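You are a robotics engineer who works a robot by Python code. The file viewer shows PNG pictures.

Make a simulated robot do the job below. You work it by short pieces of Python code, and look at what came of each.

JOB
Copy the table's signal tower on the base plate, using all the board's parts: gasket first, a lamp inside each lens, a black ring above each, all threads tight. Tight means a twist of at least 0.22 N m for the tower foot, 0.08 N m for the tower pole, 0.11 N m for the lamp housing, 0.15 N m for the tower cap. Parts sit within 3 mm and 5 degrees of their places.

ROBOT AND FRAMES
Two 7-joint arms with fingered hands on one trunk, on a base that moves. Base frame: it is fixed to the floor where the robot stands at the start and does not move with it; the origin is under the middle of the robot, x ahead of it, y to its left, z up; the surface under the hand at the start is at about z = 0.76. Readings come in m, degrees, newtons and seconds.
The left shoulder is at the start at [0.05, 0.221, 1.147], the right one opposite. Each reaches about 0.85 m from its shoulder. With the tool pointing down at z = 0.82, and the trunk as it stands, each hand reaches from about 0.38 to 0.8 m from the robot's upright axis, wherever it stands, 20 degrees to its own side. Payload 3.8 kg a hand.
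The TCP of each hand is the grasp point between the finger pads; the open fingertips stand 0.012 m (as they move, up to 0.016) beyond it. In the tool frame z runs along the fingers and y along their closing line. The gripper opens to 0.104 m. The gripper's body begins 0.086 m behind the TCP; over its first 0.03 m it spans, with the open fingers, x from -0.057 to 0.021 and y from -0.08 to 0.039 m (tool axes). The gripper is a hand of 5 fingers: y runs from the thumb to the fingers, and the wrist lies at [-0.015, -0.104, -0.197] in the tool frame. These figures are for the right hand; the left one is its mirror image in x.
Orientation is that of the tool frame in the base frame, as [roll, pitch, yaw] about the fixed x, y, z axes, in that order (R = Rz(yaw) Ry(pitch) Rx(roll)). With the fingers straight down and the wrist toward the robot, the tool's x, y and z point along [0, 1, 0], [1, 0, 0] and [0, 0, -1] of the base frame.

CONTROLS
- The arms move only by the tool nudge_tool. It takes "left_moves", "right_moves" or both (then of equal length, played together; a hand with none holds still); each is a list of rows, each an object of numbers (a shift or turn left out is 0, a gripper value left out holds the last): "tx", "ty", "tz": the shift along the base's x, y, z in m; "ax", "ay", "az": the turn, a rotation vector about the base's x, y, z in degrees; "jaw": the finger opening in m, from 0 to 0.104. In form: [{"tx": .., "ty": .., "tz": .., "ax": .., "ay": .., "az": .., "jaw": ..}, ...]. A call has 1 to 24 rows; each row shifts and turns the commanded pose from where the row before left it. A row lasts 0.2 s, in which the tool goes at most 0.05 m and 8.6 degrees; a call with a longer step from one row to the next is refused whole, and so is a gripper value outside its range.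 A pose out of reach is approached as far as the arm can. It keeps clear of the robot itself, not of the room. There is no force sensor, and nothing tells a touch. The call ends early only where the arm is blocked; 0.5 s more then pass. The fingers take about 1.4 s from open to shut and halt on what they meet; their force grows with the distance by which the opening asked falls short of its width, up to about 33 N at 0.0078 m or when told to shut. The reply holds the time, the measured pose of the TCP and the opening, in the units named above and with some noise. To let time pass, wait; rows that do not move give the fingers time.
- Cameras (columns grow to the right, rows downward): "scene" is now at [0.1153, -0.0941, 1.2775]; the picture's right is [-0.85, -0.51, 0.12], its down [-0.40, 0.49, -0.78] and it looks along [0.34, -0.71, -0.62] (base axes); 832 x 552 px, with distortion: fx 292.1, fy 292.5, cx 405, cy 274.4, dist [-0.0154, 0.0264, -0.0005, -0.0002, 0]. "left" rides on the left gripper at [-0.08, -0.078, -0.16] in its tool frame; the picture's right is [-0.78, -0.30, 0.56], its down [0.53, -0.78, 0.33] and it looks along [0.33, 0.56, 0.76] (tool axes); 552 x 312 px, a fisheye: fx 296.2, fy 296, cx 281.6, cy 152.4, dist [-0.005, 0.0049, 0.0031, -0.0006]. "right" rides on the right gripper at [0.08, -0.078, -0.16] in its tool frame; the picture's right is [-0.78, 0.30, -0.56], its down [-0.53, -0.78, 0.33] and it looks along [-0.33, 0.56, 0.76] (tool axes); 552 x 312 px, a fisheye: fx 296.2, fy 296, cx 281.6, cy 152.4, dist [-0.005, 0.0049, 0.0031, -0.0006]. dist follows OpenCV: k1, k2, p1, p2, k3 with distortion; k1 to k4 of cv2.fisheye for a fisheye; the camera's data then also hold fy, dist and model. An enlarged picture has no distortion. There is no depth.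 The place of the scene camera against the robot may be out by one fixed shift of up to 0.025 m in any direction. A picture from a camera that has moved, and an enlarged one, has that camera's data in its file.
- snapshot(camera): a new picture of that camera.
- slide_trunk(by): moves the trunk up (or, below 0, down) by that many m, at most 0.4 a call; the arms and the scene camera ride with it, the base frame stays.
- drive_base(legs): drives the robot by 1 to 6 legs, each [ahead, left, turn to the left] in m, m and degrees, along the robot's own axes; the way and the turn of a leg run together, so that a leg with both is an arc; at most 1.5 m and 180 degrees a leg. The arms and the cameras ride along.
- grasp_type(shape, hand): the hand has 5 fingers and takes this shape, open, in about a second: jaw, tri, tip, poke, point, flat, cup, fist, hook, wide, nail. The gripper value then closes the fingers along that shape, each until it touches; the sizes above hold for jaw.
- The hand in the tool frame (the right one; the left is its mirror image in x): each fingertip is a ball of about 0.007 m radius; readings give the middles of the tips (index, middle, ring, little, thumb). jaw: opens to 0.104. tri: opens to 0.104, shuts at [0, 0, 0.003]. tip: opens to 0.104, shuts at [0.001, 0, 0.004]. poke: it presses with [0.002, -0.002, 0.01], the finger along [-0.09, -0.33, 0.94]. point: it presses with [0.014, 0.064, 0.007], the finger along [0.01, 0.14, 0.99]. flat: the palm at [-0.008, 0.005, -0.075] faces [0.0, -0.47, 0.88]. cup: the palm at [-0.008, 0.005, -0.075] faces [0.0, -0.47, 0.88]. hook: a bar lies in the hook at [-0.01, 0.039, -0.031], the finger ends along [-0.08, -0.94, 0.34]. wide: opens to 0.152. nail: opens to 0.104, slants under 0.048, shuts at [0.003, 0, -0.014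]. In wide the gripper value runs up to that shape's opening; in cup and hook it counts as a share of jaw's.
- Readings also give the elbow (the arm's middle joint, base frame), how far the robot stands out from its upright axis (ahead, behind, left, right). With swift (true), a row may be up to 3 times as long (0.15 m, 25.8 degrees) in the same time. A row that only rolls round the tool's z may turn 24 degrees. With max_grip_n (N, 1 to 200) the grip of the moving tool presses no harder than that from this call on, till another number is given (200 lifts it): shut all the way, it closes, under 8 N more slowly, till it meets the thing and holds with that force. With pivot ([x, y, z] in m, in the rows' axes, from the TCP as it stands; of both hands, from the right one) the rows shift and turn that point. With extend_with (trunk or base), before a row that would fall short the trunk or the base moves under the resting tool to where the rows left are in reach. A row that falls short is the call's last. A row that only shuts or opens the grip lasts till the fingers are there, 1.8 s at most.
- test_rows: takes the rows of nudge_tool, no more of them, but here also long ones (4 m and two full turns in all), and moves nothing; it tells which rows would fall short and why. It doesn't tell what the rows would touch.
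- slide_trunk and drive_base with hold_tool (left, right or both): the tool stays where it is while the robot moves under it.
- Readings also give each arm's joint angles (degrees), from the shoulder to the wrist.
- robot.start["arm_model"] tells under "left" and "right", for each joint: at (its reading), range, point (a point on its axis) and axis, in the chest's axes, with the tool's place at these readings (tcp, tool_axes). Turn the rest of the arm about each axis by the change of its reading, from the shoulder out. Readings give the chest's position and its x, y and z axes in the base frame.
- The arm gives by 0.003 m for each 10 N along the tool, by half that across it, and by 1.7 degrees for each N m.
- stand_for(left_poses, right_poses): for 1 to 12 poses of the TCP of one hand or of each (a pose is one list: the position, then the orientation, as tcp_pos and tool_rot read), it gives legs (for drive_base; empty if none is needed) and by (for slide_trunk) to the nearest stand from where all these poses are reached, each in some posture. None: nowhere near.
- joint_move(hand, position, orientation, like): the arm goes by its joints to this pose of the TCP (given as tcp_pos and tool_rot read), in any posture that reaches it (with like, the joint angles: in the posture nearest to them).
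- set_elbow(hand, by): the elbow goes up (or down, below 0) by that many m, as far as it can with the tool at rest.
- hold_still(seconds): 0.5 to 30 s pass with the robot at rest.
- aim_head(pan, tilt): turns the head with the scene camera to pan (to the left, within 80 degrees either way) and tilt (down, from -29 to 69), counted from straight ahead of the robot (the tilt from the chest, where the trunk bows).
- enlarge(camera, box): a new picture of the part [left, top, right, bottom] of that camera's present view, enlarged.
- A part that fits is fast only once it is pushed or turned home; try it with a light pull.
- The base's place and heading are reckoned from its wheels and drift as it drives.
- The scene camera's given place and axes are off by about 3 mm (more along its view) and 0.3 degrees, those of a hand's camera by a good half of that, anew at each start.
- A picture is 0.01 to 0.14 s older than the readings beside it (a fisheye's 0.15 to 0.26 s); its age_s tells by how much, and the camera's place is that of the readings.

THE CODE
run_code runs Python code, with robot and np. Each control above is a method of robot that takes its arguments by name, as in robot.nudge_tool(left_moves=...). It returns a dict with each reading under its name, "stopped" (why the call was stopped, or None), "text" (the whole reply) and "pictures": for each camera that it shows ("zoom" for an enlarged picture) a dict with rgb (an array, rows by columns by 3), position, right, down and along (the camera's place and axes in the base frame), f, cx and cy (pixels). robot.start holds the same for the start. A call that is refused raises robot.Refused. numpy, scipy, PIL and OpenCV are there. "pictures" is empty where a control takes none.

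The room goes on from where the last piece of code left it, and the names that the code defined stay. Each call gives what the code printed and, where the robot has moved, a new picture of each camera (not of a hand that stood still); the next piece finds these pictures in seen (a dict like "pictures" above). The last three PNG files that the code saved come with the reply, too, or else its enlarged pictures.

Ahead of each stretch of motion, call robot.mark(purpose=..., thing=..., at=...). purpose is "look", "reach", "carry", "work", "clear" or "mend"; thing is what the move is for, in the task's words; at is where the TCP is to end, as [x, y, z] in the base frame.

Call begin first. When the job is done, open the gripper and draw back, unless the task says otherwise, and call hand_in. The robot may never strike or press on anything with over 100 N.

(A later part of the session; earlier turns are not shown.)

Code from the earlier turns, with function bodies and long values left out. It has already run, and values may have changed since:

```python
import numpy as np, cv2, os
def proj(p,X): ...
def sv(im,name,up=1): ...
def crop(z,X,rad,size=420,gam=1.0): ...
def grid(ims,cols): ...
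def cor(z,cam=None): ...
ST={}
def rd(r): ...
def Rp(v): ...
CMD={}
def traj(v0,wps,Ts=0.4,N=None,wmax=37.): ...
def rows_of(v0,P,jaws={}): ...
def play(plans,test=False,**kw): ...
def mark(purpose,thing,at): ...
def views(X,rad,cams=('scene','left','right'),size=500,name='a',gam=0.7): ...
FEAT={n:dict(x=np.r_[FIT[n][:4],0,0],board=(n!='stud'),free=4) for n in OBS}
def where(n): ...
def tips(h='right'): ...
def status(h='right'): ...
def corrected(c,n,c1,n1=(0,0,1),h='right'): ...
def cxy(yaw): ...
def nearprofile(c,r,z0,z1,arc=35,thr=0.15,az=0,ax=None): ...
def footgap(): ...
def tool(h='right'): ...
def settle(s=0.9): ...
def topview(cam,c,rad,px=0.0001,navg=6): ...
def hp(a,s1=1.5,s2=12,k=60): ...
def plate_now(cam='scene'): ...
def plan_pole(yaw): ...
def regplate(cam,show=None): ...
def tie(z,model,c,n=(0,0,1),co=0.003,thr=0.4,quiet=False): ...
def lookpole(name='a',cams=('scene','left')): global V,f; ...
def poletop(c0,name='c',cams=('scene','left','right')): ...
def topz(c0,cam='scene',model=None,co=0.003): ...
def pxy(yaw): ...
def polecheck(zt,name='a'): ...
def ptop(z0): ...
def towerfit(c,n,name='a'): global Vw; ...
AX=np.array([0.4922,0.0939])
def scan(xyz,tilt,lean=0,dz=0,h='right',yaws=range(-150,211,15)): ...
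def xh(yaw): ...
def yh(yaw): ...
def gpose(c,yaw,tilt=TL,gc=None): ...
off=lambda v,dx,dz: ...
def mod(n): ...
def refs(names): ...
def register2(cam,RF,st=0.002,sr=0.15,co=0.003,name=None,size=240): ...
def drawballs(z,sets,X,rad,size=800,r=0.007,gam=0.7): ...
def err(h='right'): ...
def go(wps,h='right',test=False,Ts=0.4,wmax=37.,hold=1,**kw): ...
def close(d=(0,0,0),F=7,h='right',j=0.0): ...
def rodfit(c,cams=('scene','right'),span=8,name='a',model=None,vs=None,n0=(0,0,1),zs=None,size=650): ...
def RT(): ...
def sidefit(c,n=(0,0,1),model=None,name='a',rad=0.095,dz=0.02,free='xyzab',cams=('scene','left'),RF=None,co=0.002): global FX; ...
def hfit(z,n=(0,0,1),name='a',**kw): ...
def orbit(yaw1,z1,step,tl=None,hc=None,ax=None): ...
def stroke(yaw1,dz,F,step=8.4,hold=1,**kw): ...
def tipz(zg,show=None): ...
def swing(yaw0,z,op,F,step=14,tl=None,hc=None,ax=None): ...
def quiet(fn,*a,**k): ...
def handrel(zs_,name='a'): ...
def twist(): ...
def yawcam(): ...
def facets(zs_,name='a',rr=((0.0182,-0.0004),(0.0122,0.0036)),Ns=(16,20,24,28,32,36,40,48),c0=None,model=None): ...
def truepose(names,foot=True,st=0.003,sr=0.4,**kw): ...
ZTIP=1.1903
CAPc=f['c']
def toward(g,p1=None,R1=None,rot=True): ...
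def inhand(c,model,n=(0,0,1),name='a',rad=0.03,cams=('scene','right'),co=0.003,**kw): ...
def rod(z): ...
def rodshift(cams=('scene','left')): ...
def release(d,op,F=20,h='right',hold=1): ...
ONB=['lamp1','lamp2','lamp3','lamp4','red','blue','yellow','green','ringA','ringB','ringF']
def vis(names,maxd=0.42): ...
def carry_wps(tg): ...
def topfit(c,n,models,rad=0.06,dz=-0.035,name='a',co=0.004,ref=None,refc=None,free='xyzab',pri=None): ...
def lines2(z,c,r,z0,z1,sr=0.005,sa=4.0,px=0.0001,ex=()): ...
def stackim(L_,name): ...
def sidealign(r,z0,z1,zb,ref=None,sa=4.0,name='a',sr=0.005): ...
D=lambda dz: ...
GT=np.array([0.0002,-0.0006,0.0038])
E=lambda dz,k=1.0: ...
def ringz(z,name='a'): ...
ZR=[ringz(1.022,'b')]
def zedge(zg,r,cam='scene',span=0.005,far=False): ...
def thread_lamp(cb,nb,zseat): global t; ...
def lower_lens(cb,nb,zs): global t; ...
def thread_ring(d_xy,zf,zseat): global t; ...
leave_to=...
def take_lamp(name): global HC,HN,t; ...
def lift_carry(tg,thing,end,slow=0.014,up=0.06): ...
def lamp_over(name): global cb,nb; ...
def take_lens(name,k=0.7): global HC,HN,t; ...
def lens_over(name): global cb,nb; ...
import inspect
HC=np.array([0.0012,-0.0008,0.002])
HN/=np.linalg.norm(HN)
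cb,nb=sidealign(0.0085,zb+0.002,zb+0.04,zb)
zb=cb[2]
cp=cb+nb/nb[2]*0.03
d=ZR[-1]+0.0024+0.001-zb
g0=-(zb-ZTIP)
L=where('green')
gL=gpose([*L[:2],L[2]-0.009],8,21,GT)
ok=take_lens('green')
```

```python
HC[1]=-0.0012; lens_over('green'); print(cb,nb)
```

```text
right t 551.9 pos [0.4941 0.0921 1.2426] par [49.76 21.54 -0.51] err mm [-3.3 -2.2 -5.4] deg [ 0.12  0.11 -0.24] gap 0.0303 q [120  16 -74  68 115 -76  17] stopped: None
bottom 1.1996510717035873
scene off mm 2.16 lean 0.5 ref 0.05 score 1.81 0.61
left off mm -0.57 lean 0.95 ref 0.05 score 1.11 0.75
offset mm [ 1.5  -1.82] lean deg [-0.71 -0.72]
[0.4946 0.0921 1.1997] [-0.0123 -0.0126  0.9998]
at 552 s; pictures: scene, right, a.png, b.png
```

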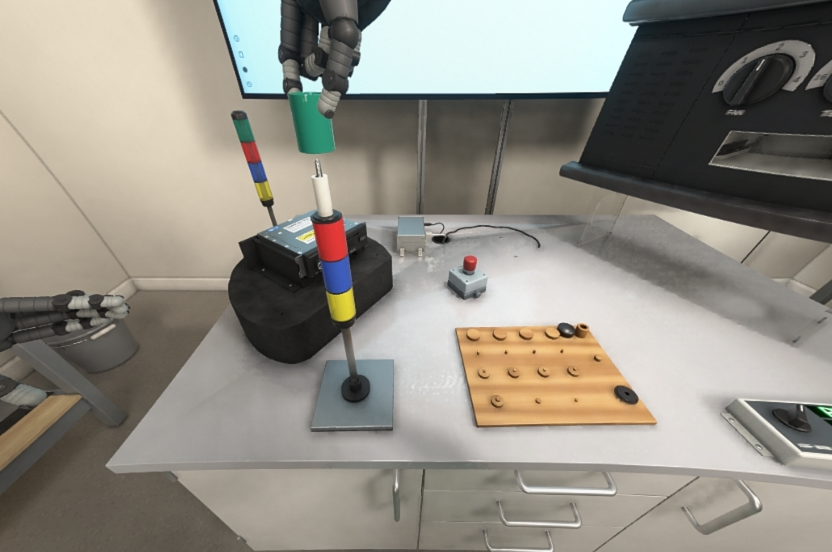

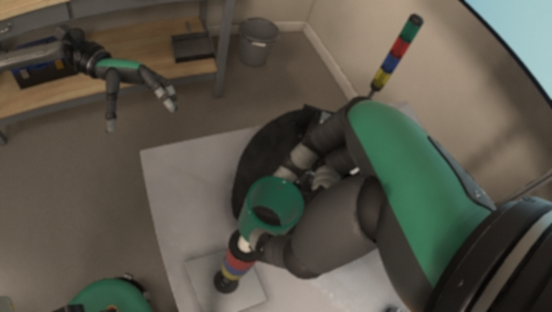

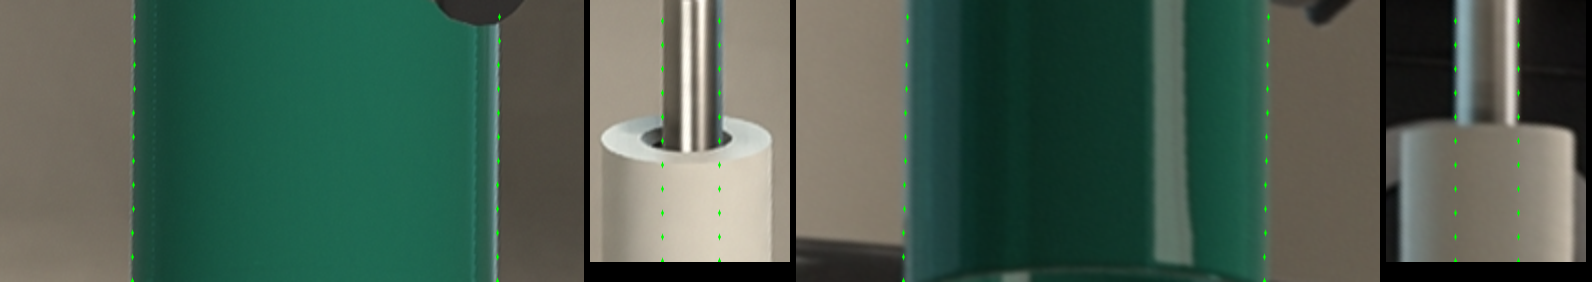

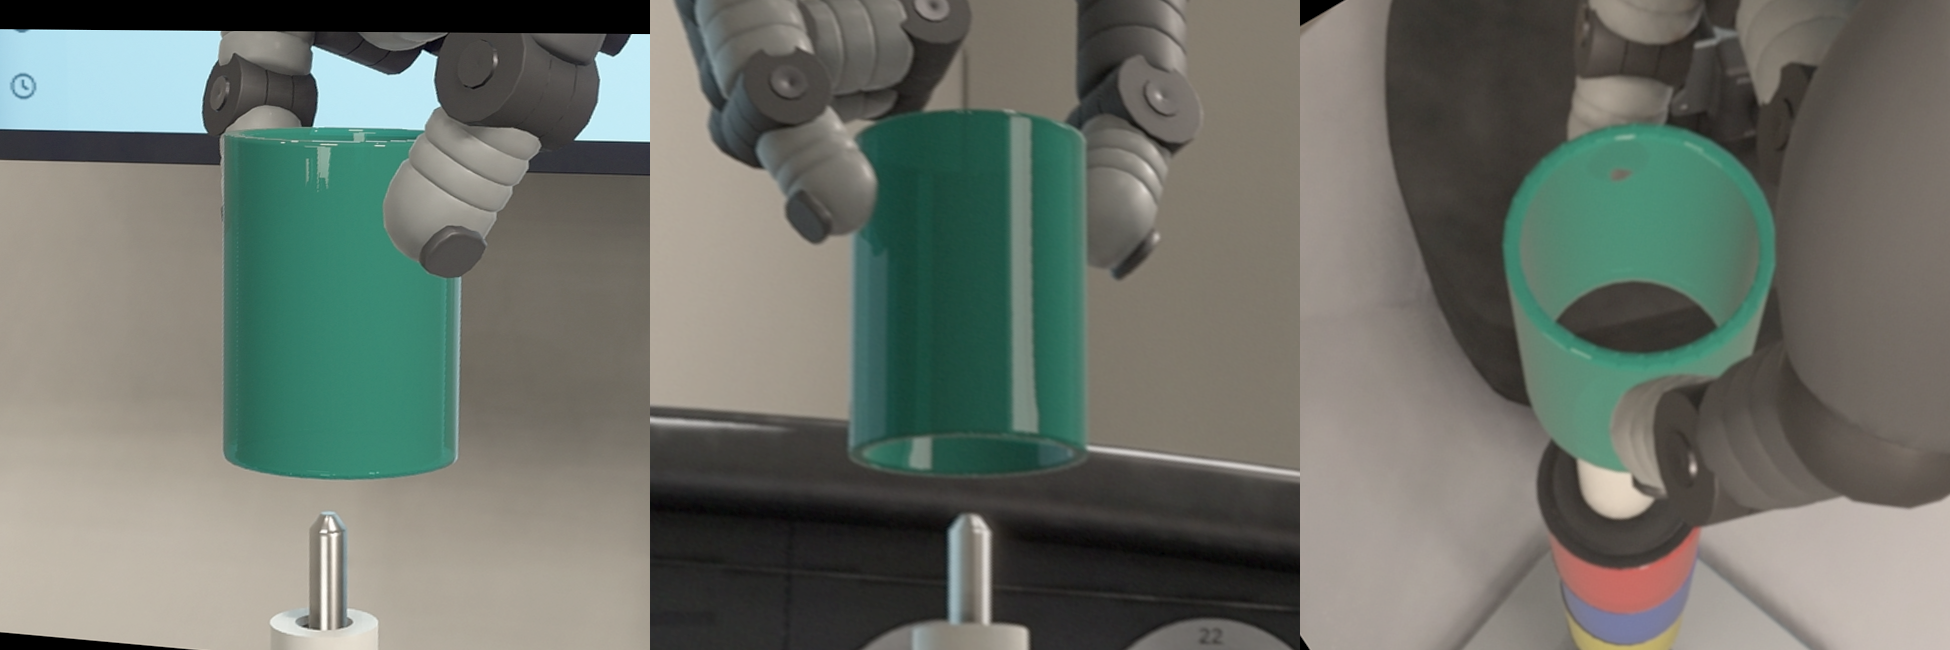

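```python
cb,nb=lower_lens(cb,nb*[.7,.7,1],ZR[-1]); print(cb,nb,rod(cb[2]))
```

```text
right t 554.2 pos [0.4937 0.0939 1.1758] par [49.52 21.2  -0.06] err mm [-2.6 -2.8 -4.9] deg [ 0.01 -0.3  -0.32] gap 0.0305 q [115  21 -79  78 113 -69  19] stopped: None
scene off mm -1.36 lean 0.2 ref 0.75 score 1.82 1.79
left off mm -0.35 lean -1.75 ref 0.65 score 1.39 1.66
offset mm [-0.26  1.34] lean deg [1.79 0.31]
[0.4927 0.0952 1.1324] [0.0313 0.0054 0.9995] [0.493  0.0939 1.1324]
at 554 s; pictures: scene, right, b.png
```

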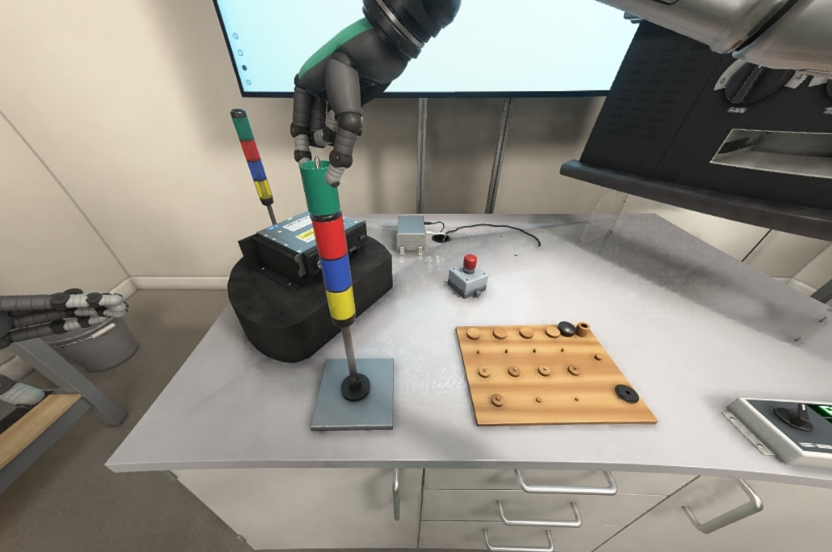

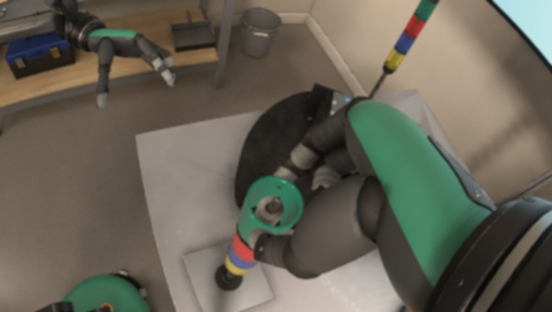

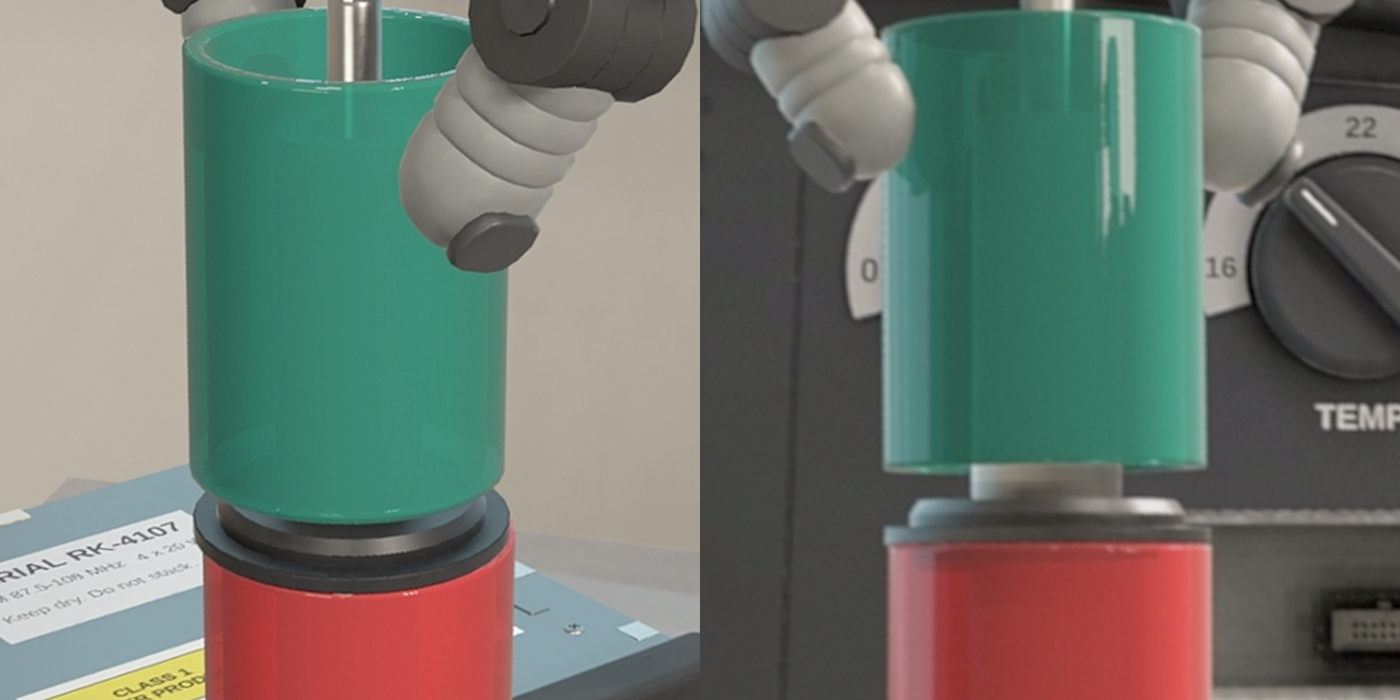

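```python
t=corrected(cb,np.array([0.007,0.002,1]),cb+[0.0,-0.0005,0]); go([(D(-0.002),0.05,None),(D(-0.0077),0.05,None)],hold=2)
zs=ZR[-1]; _=views([*AX,zs+0.02],0.04,size=700,name='b',cams=('scene','left'))
```

```text
right t 555.9 pos [0.4944 0.092  1.1701] par [49.54 21.17 -0.1 ] err mm [-1.5 -4.1 -3. ] deg [-0.1   0.06 -0.32] gap 0.0305 q [114  21 -79  79 112 -68  19] stopped: None
at 556 s; pictures: scene, right, b.png
```

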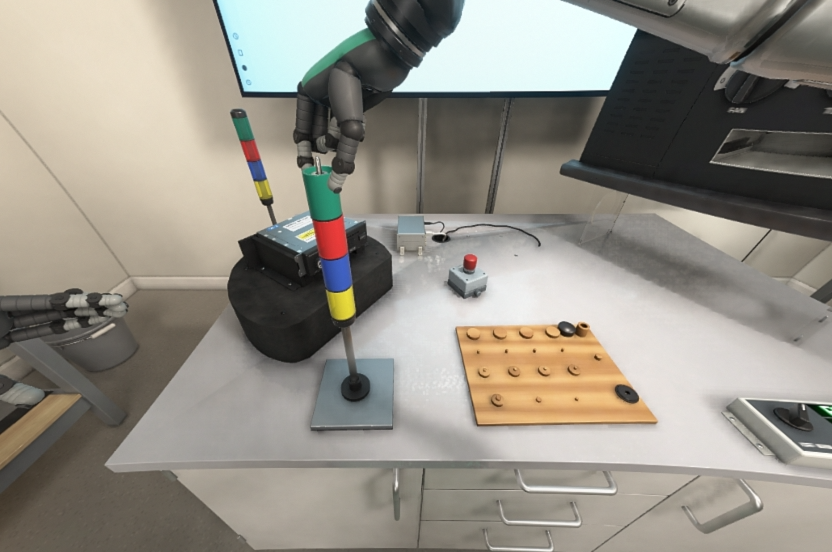

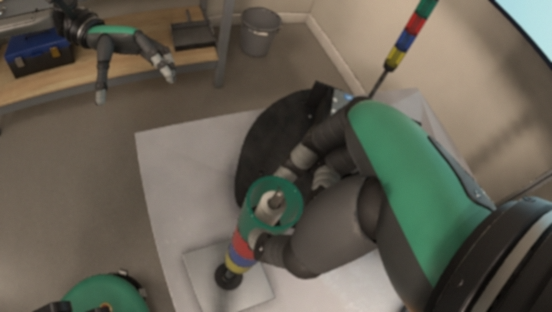

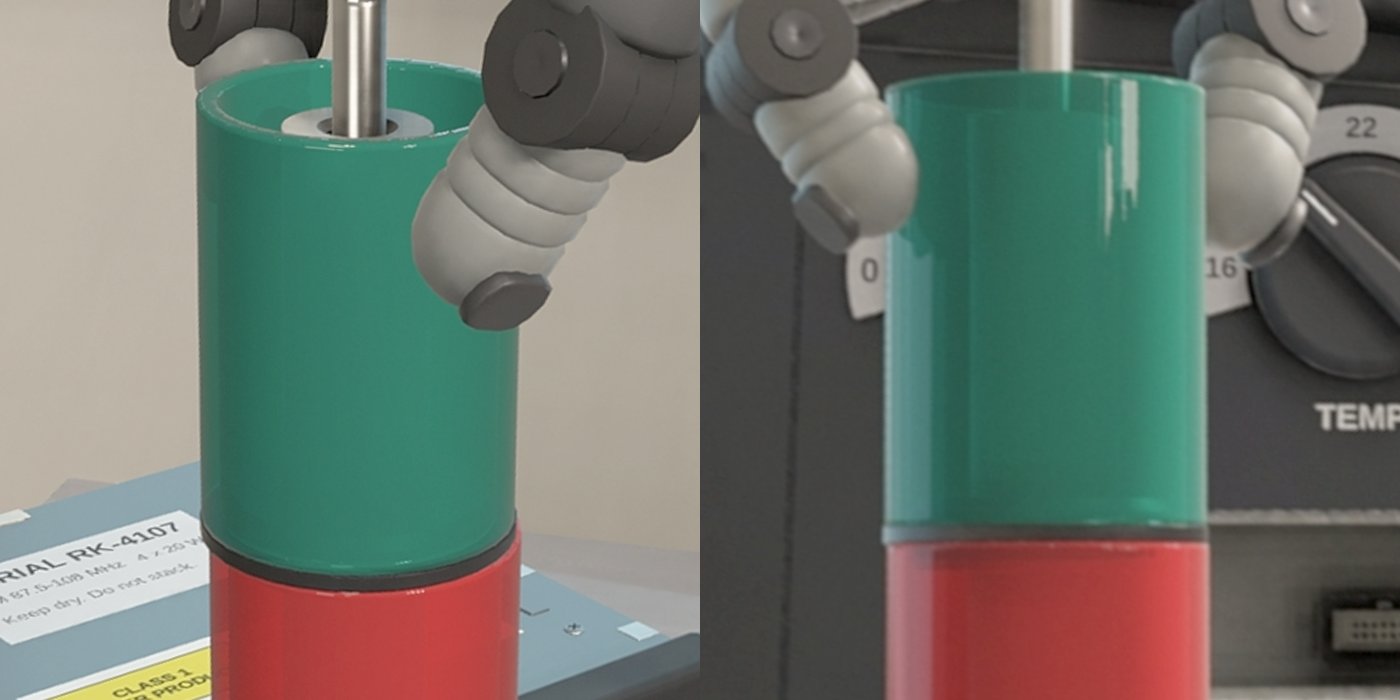

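```python
L=where('ringF'); print(L, FEAT['ringF'].keys(), mod('ringF'))
z1=views(L,0.04,size=750,name=None,cams=('scene',))['scene']; z2=views(np.r_[CAPc[:2],0.78],0.05,size=750,name=None,cams=('scene',))['scene']
sv(grid([crop(cor(z1),L,0.04,750,0.7)['rgb'],crop(cor(z2),np.r_[CAPc[:2],0.78],0.05,750,0.7)['rgb']],2),'b')
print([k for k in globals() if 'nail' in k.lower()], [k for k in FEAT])
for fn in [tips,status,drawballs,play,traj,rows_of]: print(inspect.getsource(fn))
```

```text
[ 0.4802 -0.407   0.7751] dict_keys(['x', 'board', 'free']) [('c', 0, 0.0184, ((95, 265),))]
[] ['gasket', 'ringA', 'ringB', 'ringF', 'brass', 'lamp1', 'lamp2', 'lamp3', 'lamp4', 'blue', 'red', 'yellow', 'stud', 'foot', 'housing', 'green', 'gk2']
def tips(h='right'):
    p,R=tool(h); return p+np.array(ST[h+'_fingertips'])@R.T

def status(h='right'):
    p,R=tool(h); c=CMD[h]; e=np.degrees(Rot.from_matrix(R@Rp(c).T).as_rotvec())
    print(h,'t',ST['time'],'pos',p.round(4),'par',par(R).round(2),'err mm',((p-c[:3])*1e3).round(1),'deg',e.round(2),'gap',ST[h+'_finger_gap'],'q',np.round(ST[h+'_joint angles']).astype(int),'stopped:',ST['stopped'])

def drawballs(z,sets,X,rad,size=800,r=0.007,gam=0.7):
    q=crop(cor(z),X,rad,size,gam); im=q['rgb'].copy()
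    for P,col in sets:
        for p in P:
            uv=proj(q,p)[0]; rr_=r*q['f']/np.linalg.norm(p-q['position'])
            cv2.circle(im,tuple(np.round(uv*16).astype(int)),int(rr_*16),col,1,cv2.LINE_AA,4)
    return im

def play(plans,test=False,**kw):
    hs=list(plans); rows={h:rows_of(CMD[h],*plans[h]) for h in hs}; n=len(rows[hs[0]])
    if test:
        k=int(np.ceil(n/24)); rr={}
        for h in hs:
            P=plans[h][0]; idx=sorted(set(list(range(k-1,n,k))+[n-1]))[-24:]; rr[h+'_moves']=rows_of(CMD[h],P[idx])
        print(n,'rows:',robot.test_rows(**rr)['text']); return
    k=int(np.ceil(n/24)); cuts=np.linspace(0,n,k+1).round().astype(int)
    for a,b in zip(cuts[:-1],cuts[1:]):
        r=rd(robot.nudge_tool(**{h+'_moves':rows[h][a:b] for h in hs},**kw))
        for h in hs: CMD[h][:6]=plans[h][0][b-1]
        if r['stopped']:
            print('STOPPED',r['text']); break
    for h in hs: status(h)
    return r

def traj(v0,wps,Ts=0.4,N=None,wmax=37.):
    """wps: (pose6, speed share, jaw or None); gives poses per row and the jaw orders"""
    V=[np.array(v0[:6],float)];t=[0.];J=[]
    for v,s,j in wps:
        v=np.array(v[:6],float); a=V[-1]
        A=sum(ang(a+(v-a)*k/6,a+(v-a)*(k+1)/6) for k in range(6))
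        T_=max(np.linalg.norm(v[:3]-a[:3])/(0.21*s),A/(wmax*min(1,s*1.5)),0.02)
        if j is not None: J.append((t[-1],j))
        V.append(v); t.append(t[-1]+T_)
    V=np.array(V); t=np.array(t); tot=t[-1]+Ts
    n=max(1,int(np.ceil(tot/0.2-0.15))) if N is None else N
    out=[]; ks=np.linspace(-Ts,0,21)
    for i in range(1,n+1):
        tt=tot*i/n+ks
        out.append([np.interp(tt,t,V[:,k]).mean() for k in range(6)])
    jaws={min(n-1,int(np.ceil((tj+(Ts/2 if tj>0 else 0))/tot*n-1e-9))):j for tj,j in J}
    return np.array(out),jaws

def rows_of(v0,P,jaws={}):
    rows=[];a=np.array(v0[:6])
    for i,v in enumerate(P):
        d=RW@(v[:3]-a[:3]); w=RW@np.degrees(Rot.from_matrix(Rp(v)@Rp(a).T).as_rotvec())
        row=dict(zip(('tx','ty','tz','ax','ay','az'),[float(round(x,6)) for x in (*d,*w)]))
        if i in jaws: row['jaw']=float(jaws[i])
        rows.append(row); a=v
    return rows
at 556 s; pictures: b.png
```

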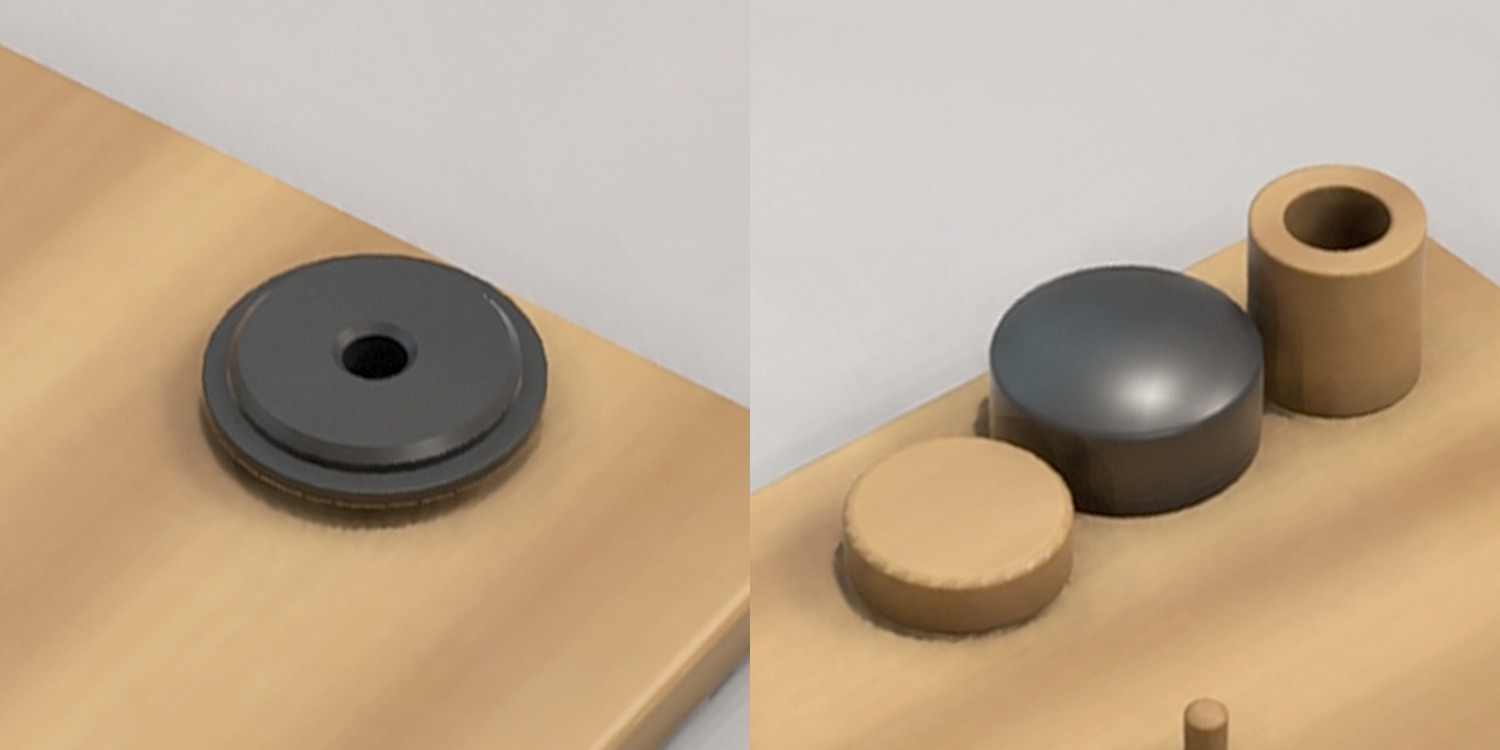

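```python
mark('clear','green lens',CMD['right'][:3]); r=rd(robot.grasp_type(shape='nail',hand='right')); print(r['text'][:600]); status(); print(np.array(ST['right_fingertips']))
_=views([*AX,1.16],0.08,size=700,name='b',cams=('scene','left'))
```

```text
time: 556.9
left_tcp_pos: [0.2303, -0.3424, 1.0035]
left_tool_rot: [151.8, 64.3, 78.3]
left_finger_gap: 0.104
left_shape: jaw
left_fingertips: [[-0.0059, 0.0579, 0.004], [0.0112, 0.0588, 0.004], [0.0272, 0.0604, 0.0004], [0.0431, 0.0568, -0.0188], [0.0002, -0.0598, 0.0021]]
left_joint angles: [119.1, 113.4, -120.9, 104.3, 162.7, -51.8, -26.7]
left_elbow: [-0.226, -0.3176, 1.1002]
right_tcp_pos: [0.3739, -0.6043, 1.1679]
right_tool_rot: [179.9, -21.2, 152.0]
right_finger_gap: 0.0937
right_shape: nail
right_fingertips: [[0.0, 0.0579, 0.0028], [-0.0073, -0.0037, -0.0478], [-0.0247, -0.007, -0.055
right t 556.9 pos [0.4944 0.0921 1.1696] par [49.53 21.17 -0.05] err mm [-1.6 -4.  -3.4] deg [-0.14  0.08 -0.31] gap 0.0937 q [114  21 -79  79 112 -68  19] stopped: None
[[ 0.      0.0579  0.0028]
 [-0.0073 -0.0037 -0.0478]
 [-0.0247 -0.007  -0.0559]
 [-0.0359 -0.0082 -0.0619]
 [-0.0002 -0.0578  0.0024]]
at 557 s; pictures: scene, right, b.png
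```

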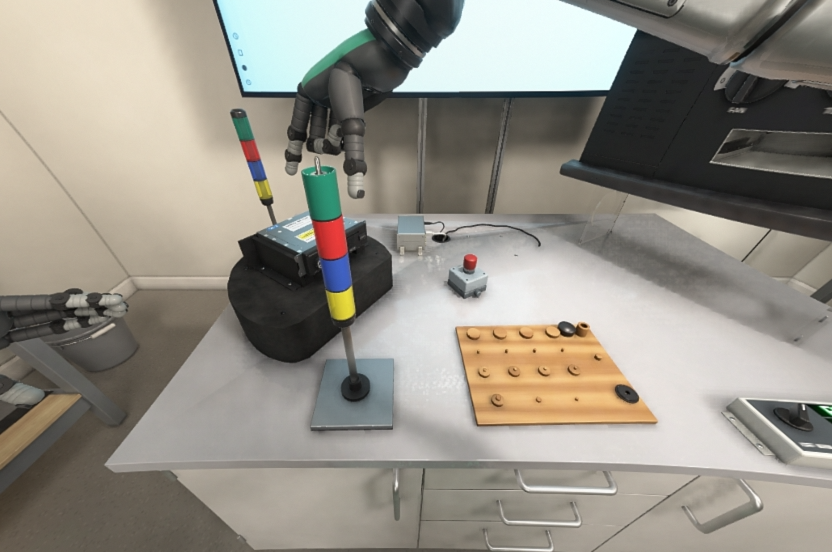

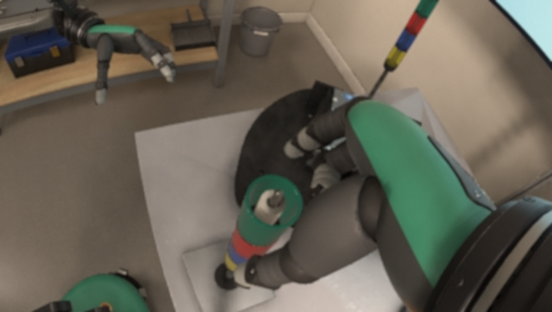

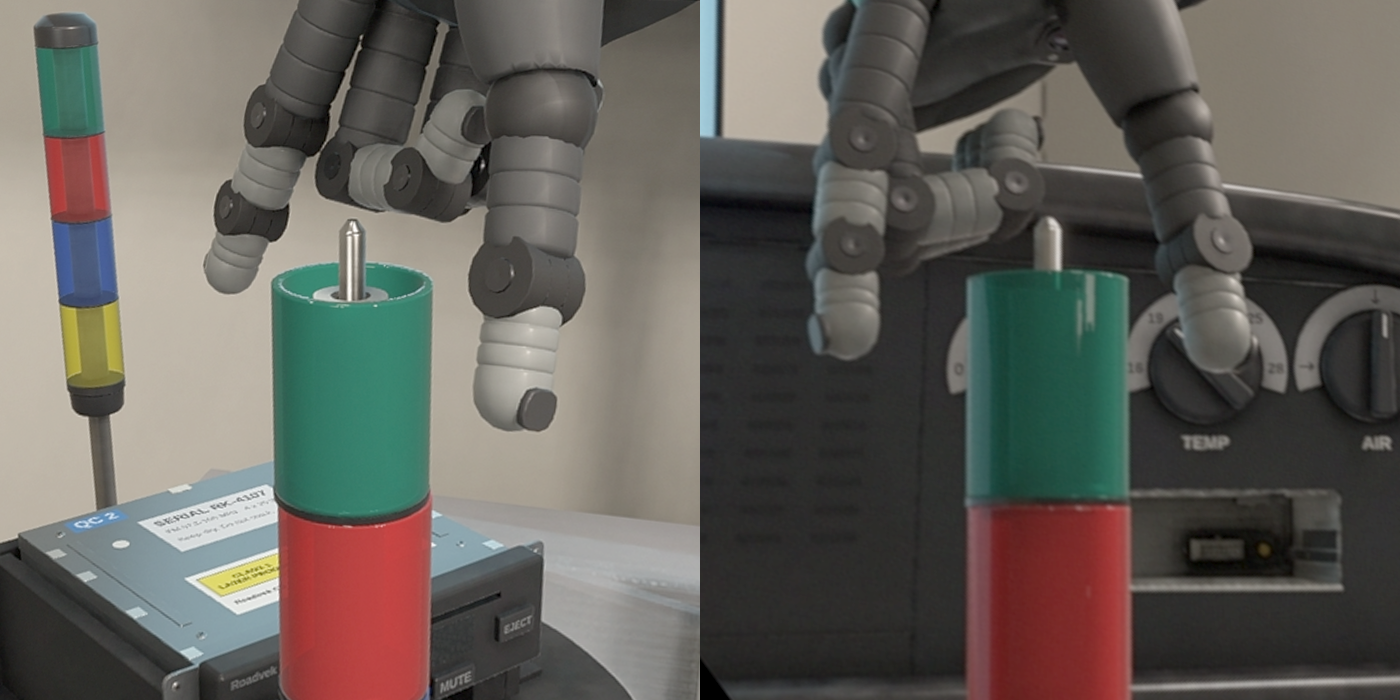

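```python
L=where('ringF'); gL=np.r_[L[:2],0.7703+0.004,25,0,0]
v=CMD['right'][:6].copy(); tt=gL-np.r_[-0.003,-0.002,-0.0045,0,0,0]; w0=off(v,-0.04,0.012)
wps=[(w0,0.5,None),(np.r_[w0[0]*0.9+tt[0]*0.1,w0[1]*0.7+tt[1]*0.3,w0[2]*0.75+(tt[2]+0.07)*0.25,w0[3:]*0.75+tt[3:]*0.25],1,None),(tt+[0,0.006,0.07,0,0,0],1,0.047),(tt+[0,0,0.028,0,0,0],0.4,None)]
go(wps+[(tt,0.4,None)],test=True)
```

```text
23 rows: every row is in reach
right fingertips at the last pose, as now bent (base frame): [[0.515, -1.062, 0.772], [0.471, -1.107, 0.822], [0.478, -1.121, 0.83], [0.484, -1.131, 0.836], [0.423, -1.132, 0.771]]
at 557 s; pictures: scene
```

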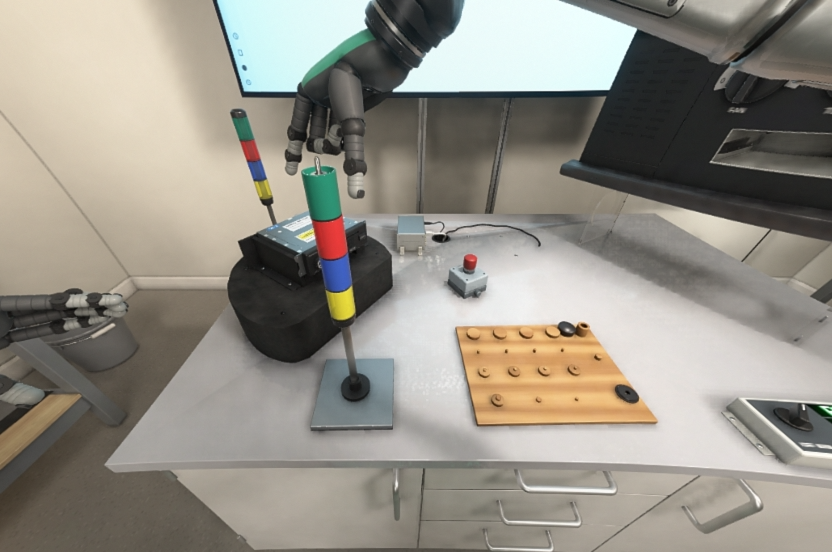

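```python
mark('reach','black ring',gL[:3]); go(wps,hold=2,max_grip_n=30); print(np.array(ST['right_fingertips']))
print(vis(ONB)); a=truepose(vis(ONB),foot=False); _=views(L+[0,0,0.015],0.05,size=750,name='b',cams=('scene','right'))
```

```text
right t 561.7 pos [ 0.4824 -0.4084  0.803 ] par [24.98  0.08  0.01] err mm [-0.8 -3.4 -3.8] deg [ 0.07  0.04 -0.02] gap 0.047 q [ 78  86 -93  99  98 -31 -20] stopped: None
[[ 0.001   0.0301 -0.0136]
 [-0.0073 -0.0037 -0.0478]
 [-0.0254 -0.0065 -0.0553]
 [-0.0359 -0.0082 -0.0619]
 [ 0.0013 -0.0306 -0.014 ]]
['ringF']
reg right [-2.04 -0.38 -1.28] [-0.    0.02  0.  ] [(46, 0.01)]
true [ 0.4804 -0.4088  0.8017] -CMD mm [-2.85 -3.8  -5.06] deg [ 0.072  0.06  -0.023]
at 562 s; pictures: scene, right, b.png
```

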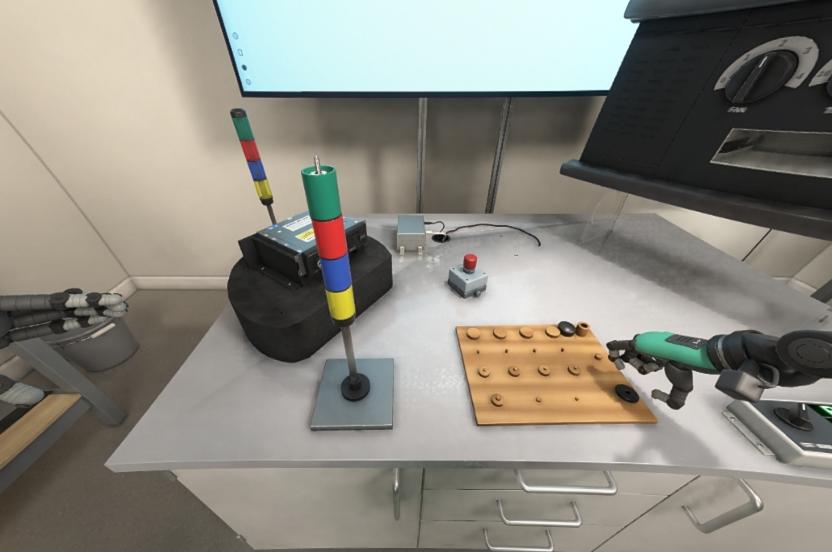

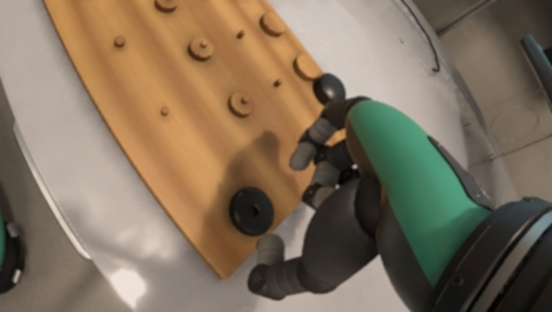

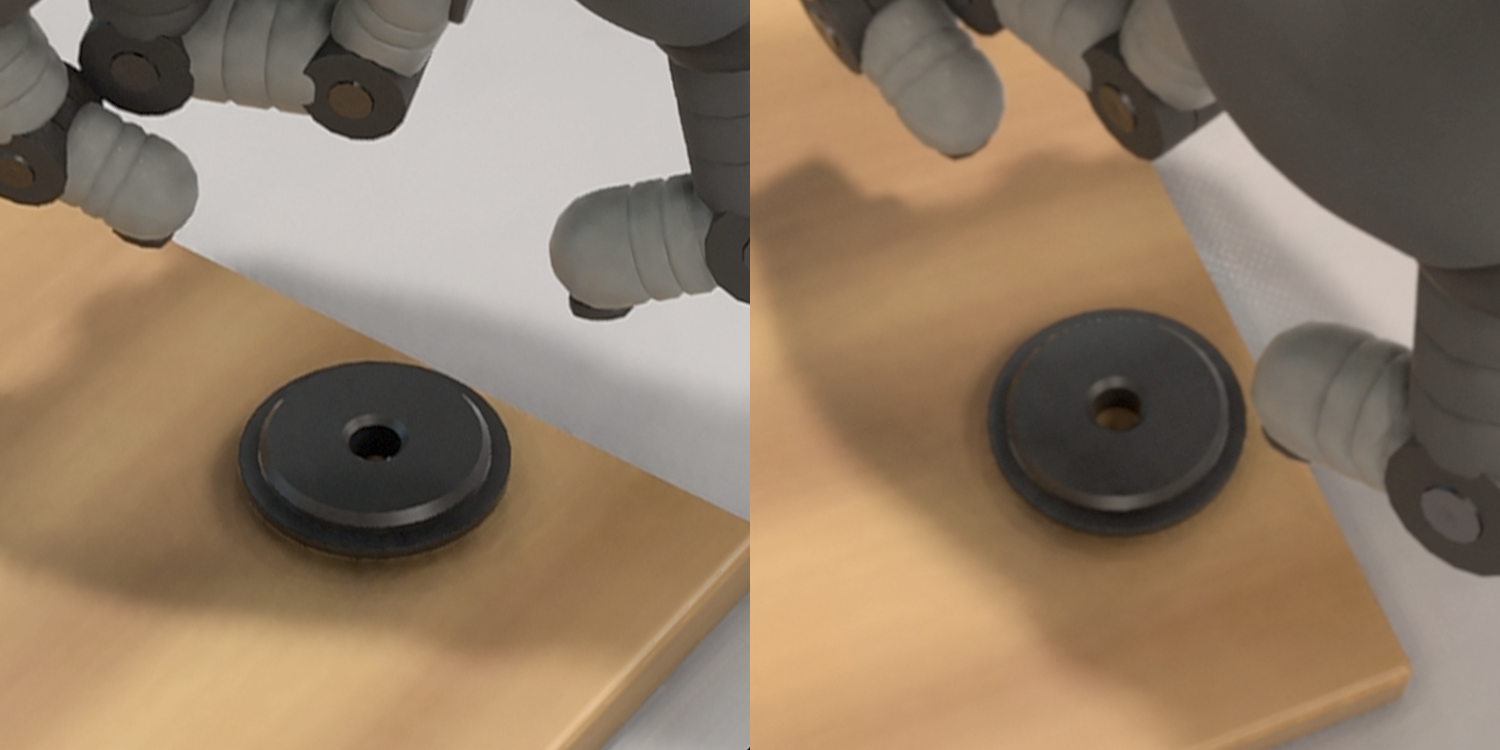

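```python
p1,R1=a; T=p1+np.array(ST['right_fingertips'])@R1.T; print(T[[0,4]])
ims=[]
for k in (0,4):
    z=views(T[k],0.02,cams=('scene',),name=None)['scene']
    q=crop(cor(z),T[k],0.02,700,0.7); im=q['rgb'].copy(); sg=1 if k==4 else -1
    for dy in np.arange(-0.008,0.0101,0.002):
        for dz in (0,0.007,0.009):
            uv=proj(q,T[k]+R1@np.array([0,sg*dy,dz]))[0]; cv2.circle(im,tuple(np.round(uv).astype(int)),3 if abs(dy)<1e-6 else 2,(255,0,0) if abs(dy)<1e-6 else (0,255,0),-1)
    uv=proj(q,T[k])[0]; cv2.circle(im,tuple(np.round(uv).astype(int)),int(0.007*q['f']/np.linalg.norm(T[k]-q['position'])),(0,255,255),1)
    ims.append(im)
sv(grid(ims,2),'b')
zs=views(T[[0,4]].mean(0),0.05,cams=('left',),size=900,name='a')
```

```text
[[ 0.5073 -0.3952  0.8153]
 [ 0.4521 -0.4206  0.8158]]
at 562 s; pictures: b.png, a.png
```

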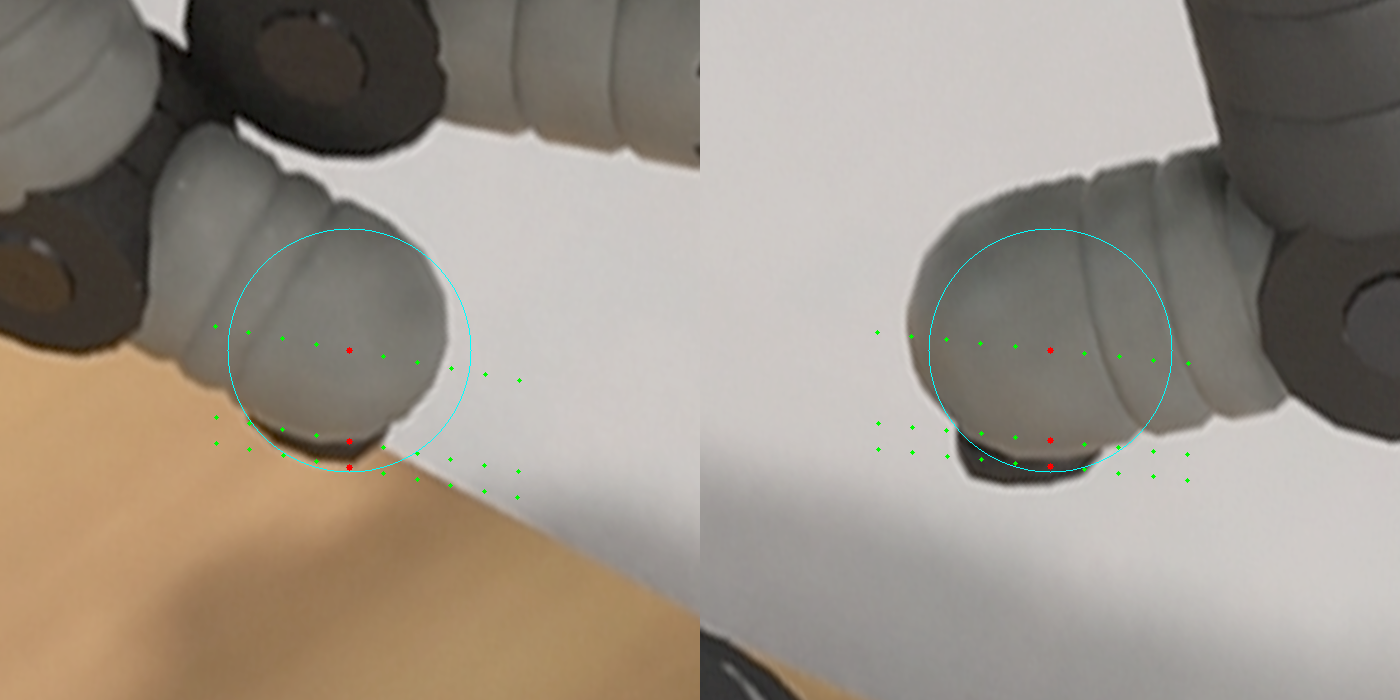

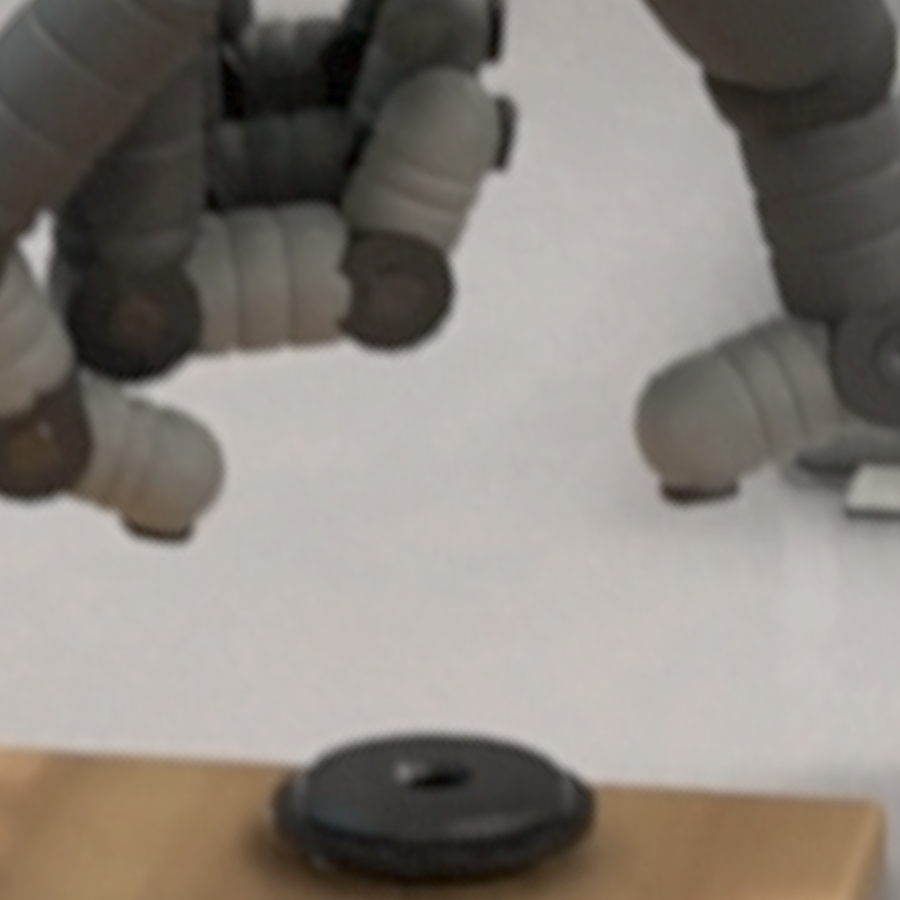

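```python
gL=np.r_[0,0,0,25,0,0.]; gL[:3]=np.r_[L[:2],0.7703]-Rp(gL)@np.array([0.0016,-0.0003,-0.0048]); print(gL)
t=toward(gL,*a); v=CMD['right'][:6]; t[:2]=v[:2]+0.8*(t[:2]-v[:2]); go([(D(0.006),0.25,None),(D(-0.0002),0.08,None)],hold=2); print(np.array(ST['right_fingertips'])[[0,4]])
a=truepose(vis(ONB),foot=False); print('to go mm',(gL[:3]-a[0])*1e3); _=views(L+[0,0,0.003],0.042,size=650,name='b',cams=('scene','left','right'))
```

```text
[ 0.4812 -0.4083  0.7655 25.      0.      0.    ]
right t 563.6 pos [ 0.4818 -0.4092  0.7657] par [24.93  0.06  0.02] err mm [-2.1 -4.5 -4.6] deg [ 0.09  0.08 -0.08] gap 0.047 q [ 74  83 -95  96  99 -26 -23] stopped: None
[[ 0.001   0.0301 -0.0136]
 [ 0.0013 -0.0306 -0.014 ]]
reg right [-1.36  0.55 -1.34] [ 0.01 -0.01  0.  ] [(41, 0.02)]
true [ 0.4804 -0.4086  0.7644] -CMD mm [-3.47 -3.99 -5.95] deg [ 0.109  0.068 -0.083]
to go mm [0.7757 0.2881 1.0899]
at 564 s; pictures: scene, right, b.png
```

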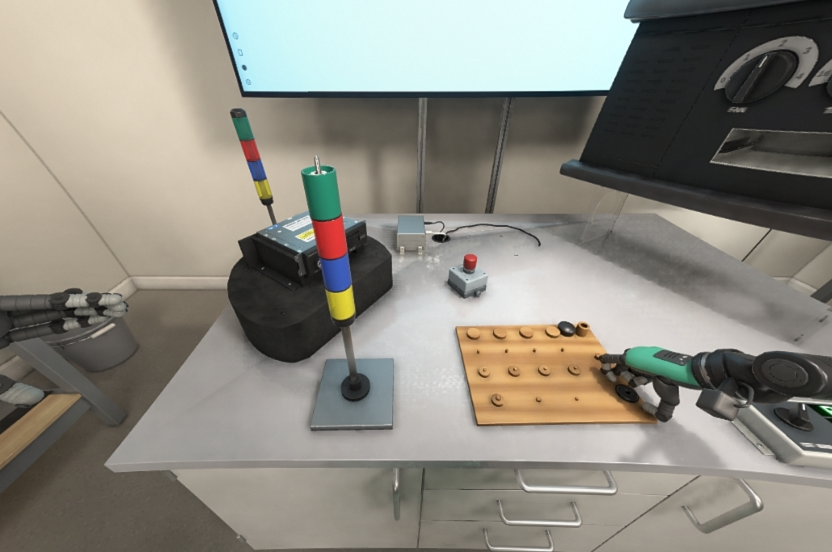

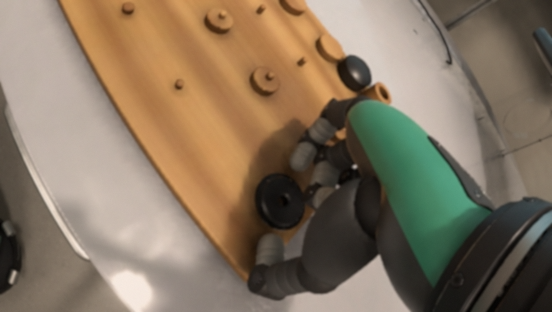

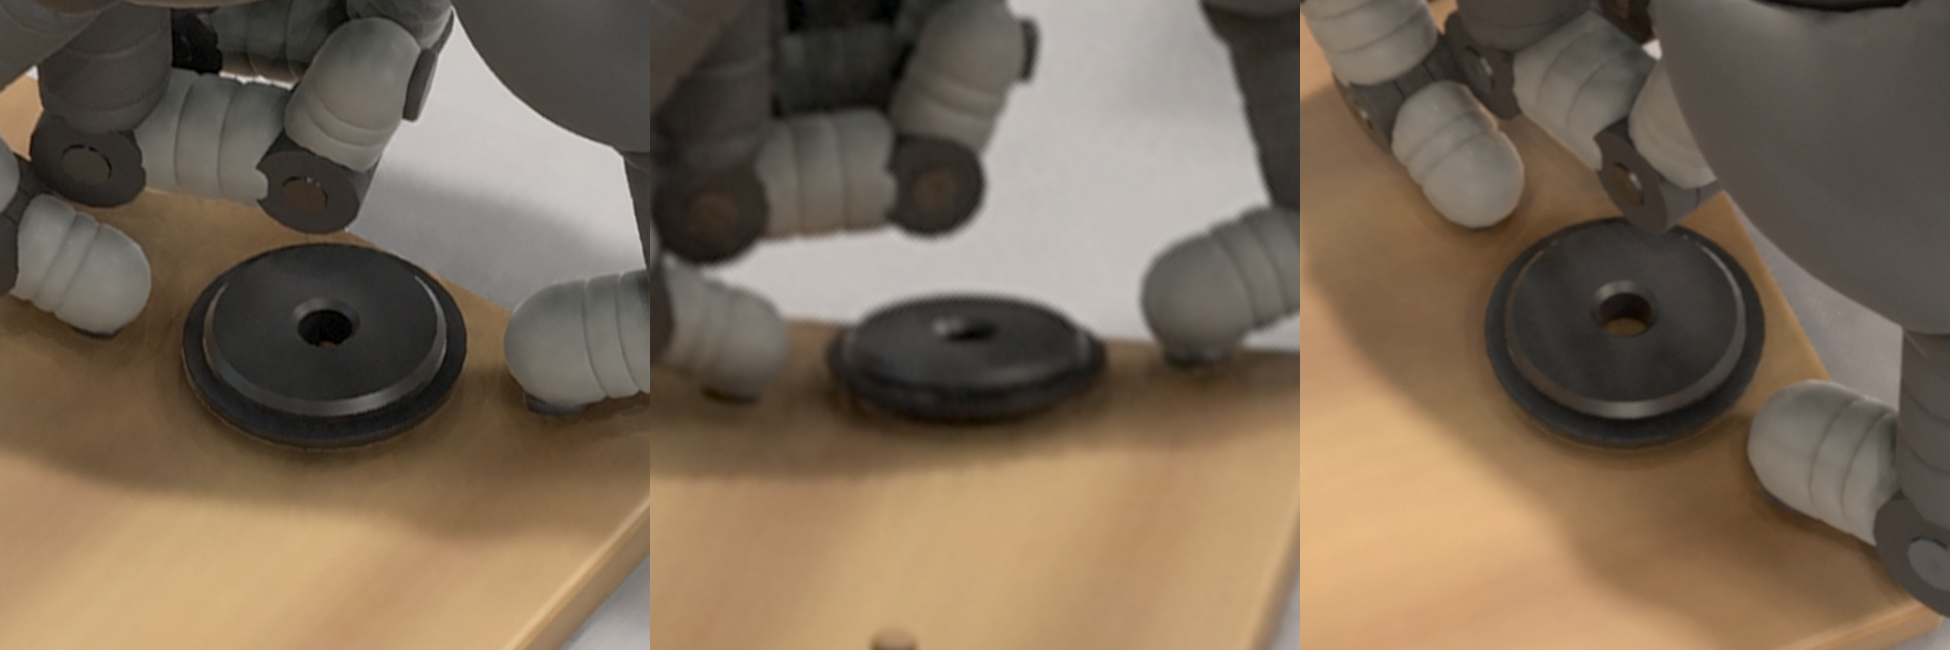

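```python
p1,R1=a; T=p1+np.array(ST['right_fingertips'])@R1.T
z=views(L,0.042,cams=('left',),name=None)['left']; print(cor(z)['position'])
q=crop(cor(z),L,0.04,1200,0.6); im=q['rgb'].copy()
th=np.radians(np.arange(0,360,6))
for r_,dz,col in ((0.0184,0,(0,255,0)),(0.0184,-0.0018,(0,255,0)),(0.0142,0.0032,(255,255,0)),(0.0142,-0.0048,(255,0,0))):
    for uv in proj(q,L+np.c_[r_*np.cos(th),r_*np.sin(th),dz+0*th]): cv2.circle(im,tuple(np.round(uv).astype(int)),1,col,-1)
for k in (0,4):
    for zz in (0.7703,0.7713,0.7723,0.7733):
        for dx in (-0.003,0,0.003):
            uv=proj(q,np.r_[T[k,:2],zz]+dx*R1[:,0])[0]; cv2.circle(im,tuple(np.round(uv).astype(int)),2,(255,0,0) if zz<0.771 else (0,255,255),-1)
    uv=proj(q,T[k])[0]; cv2.circle(im,tuple(np.round(uv).astype(int)),int((0.007 if k==0 else 0.008)*q['f']/np.linalg.norm(T[k]-q['position'])),(0,255,255),1)
sv(im[300:850],'b'); print(T[[0,4]])
```

```text
[0.3012 0.4925 1.1211]
[[ 0.5073 -0.395   0.778 ]
 [ 0.4521 -0.4203  0.7784]]
at 564 s; pictures: b.png
```

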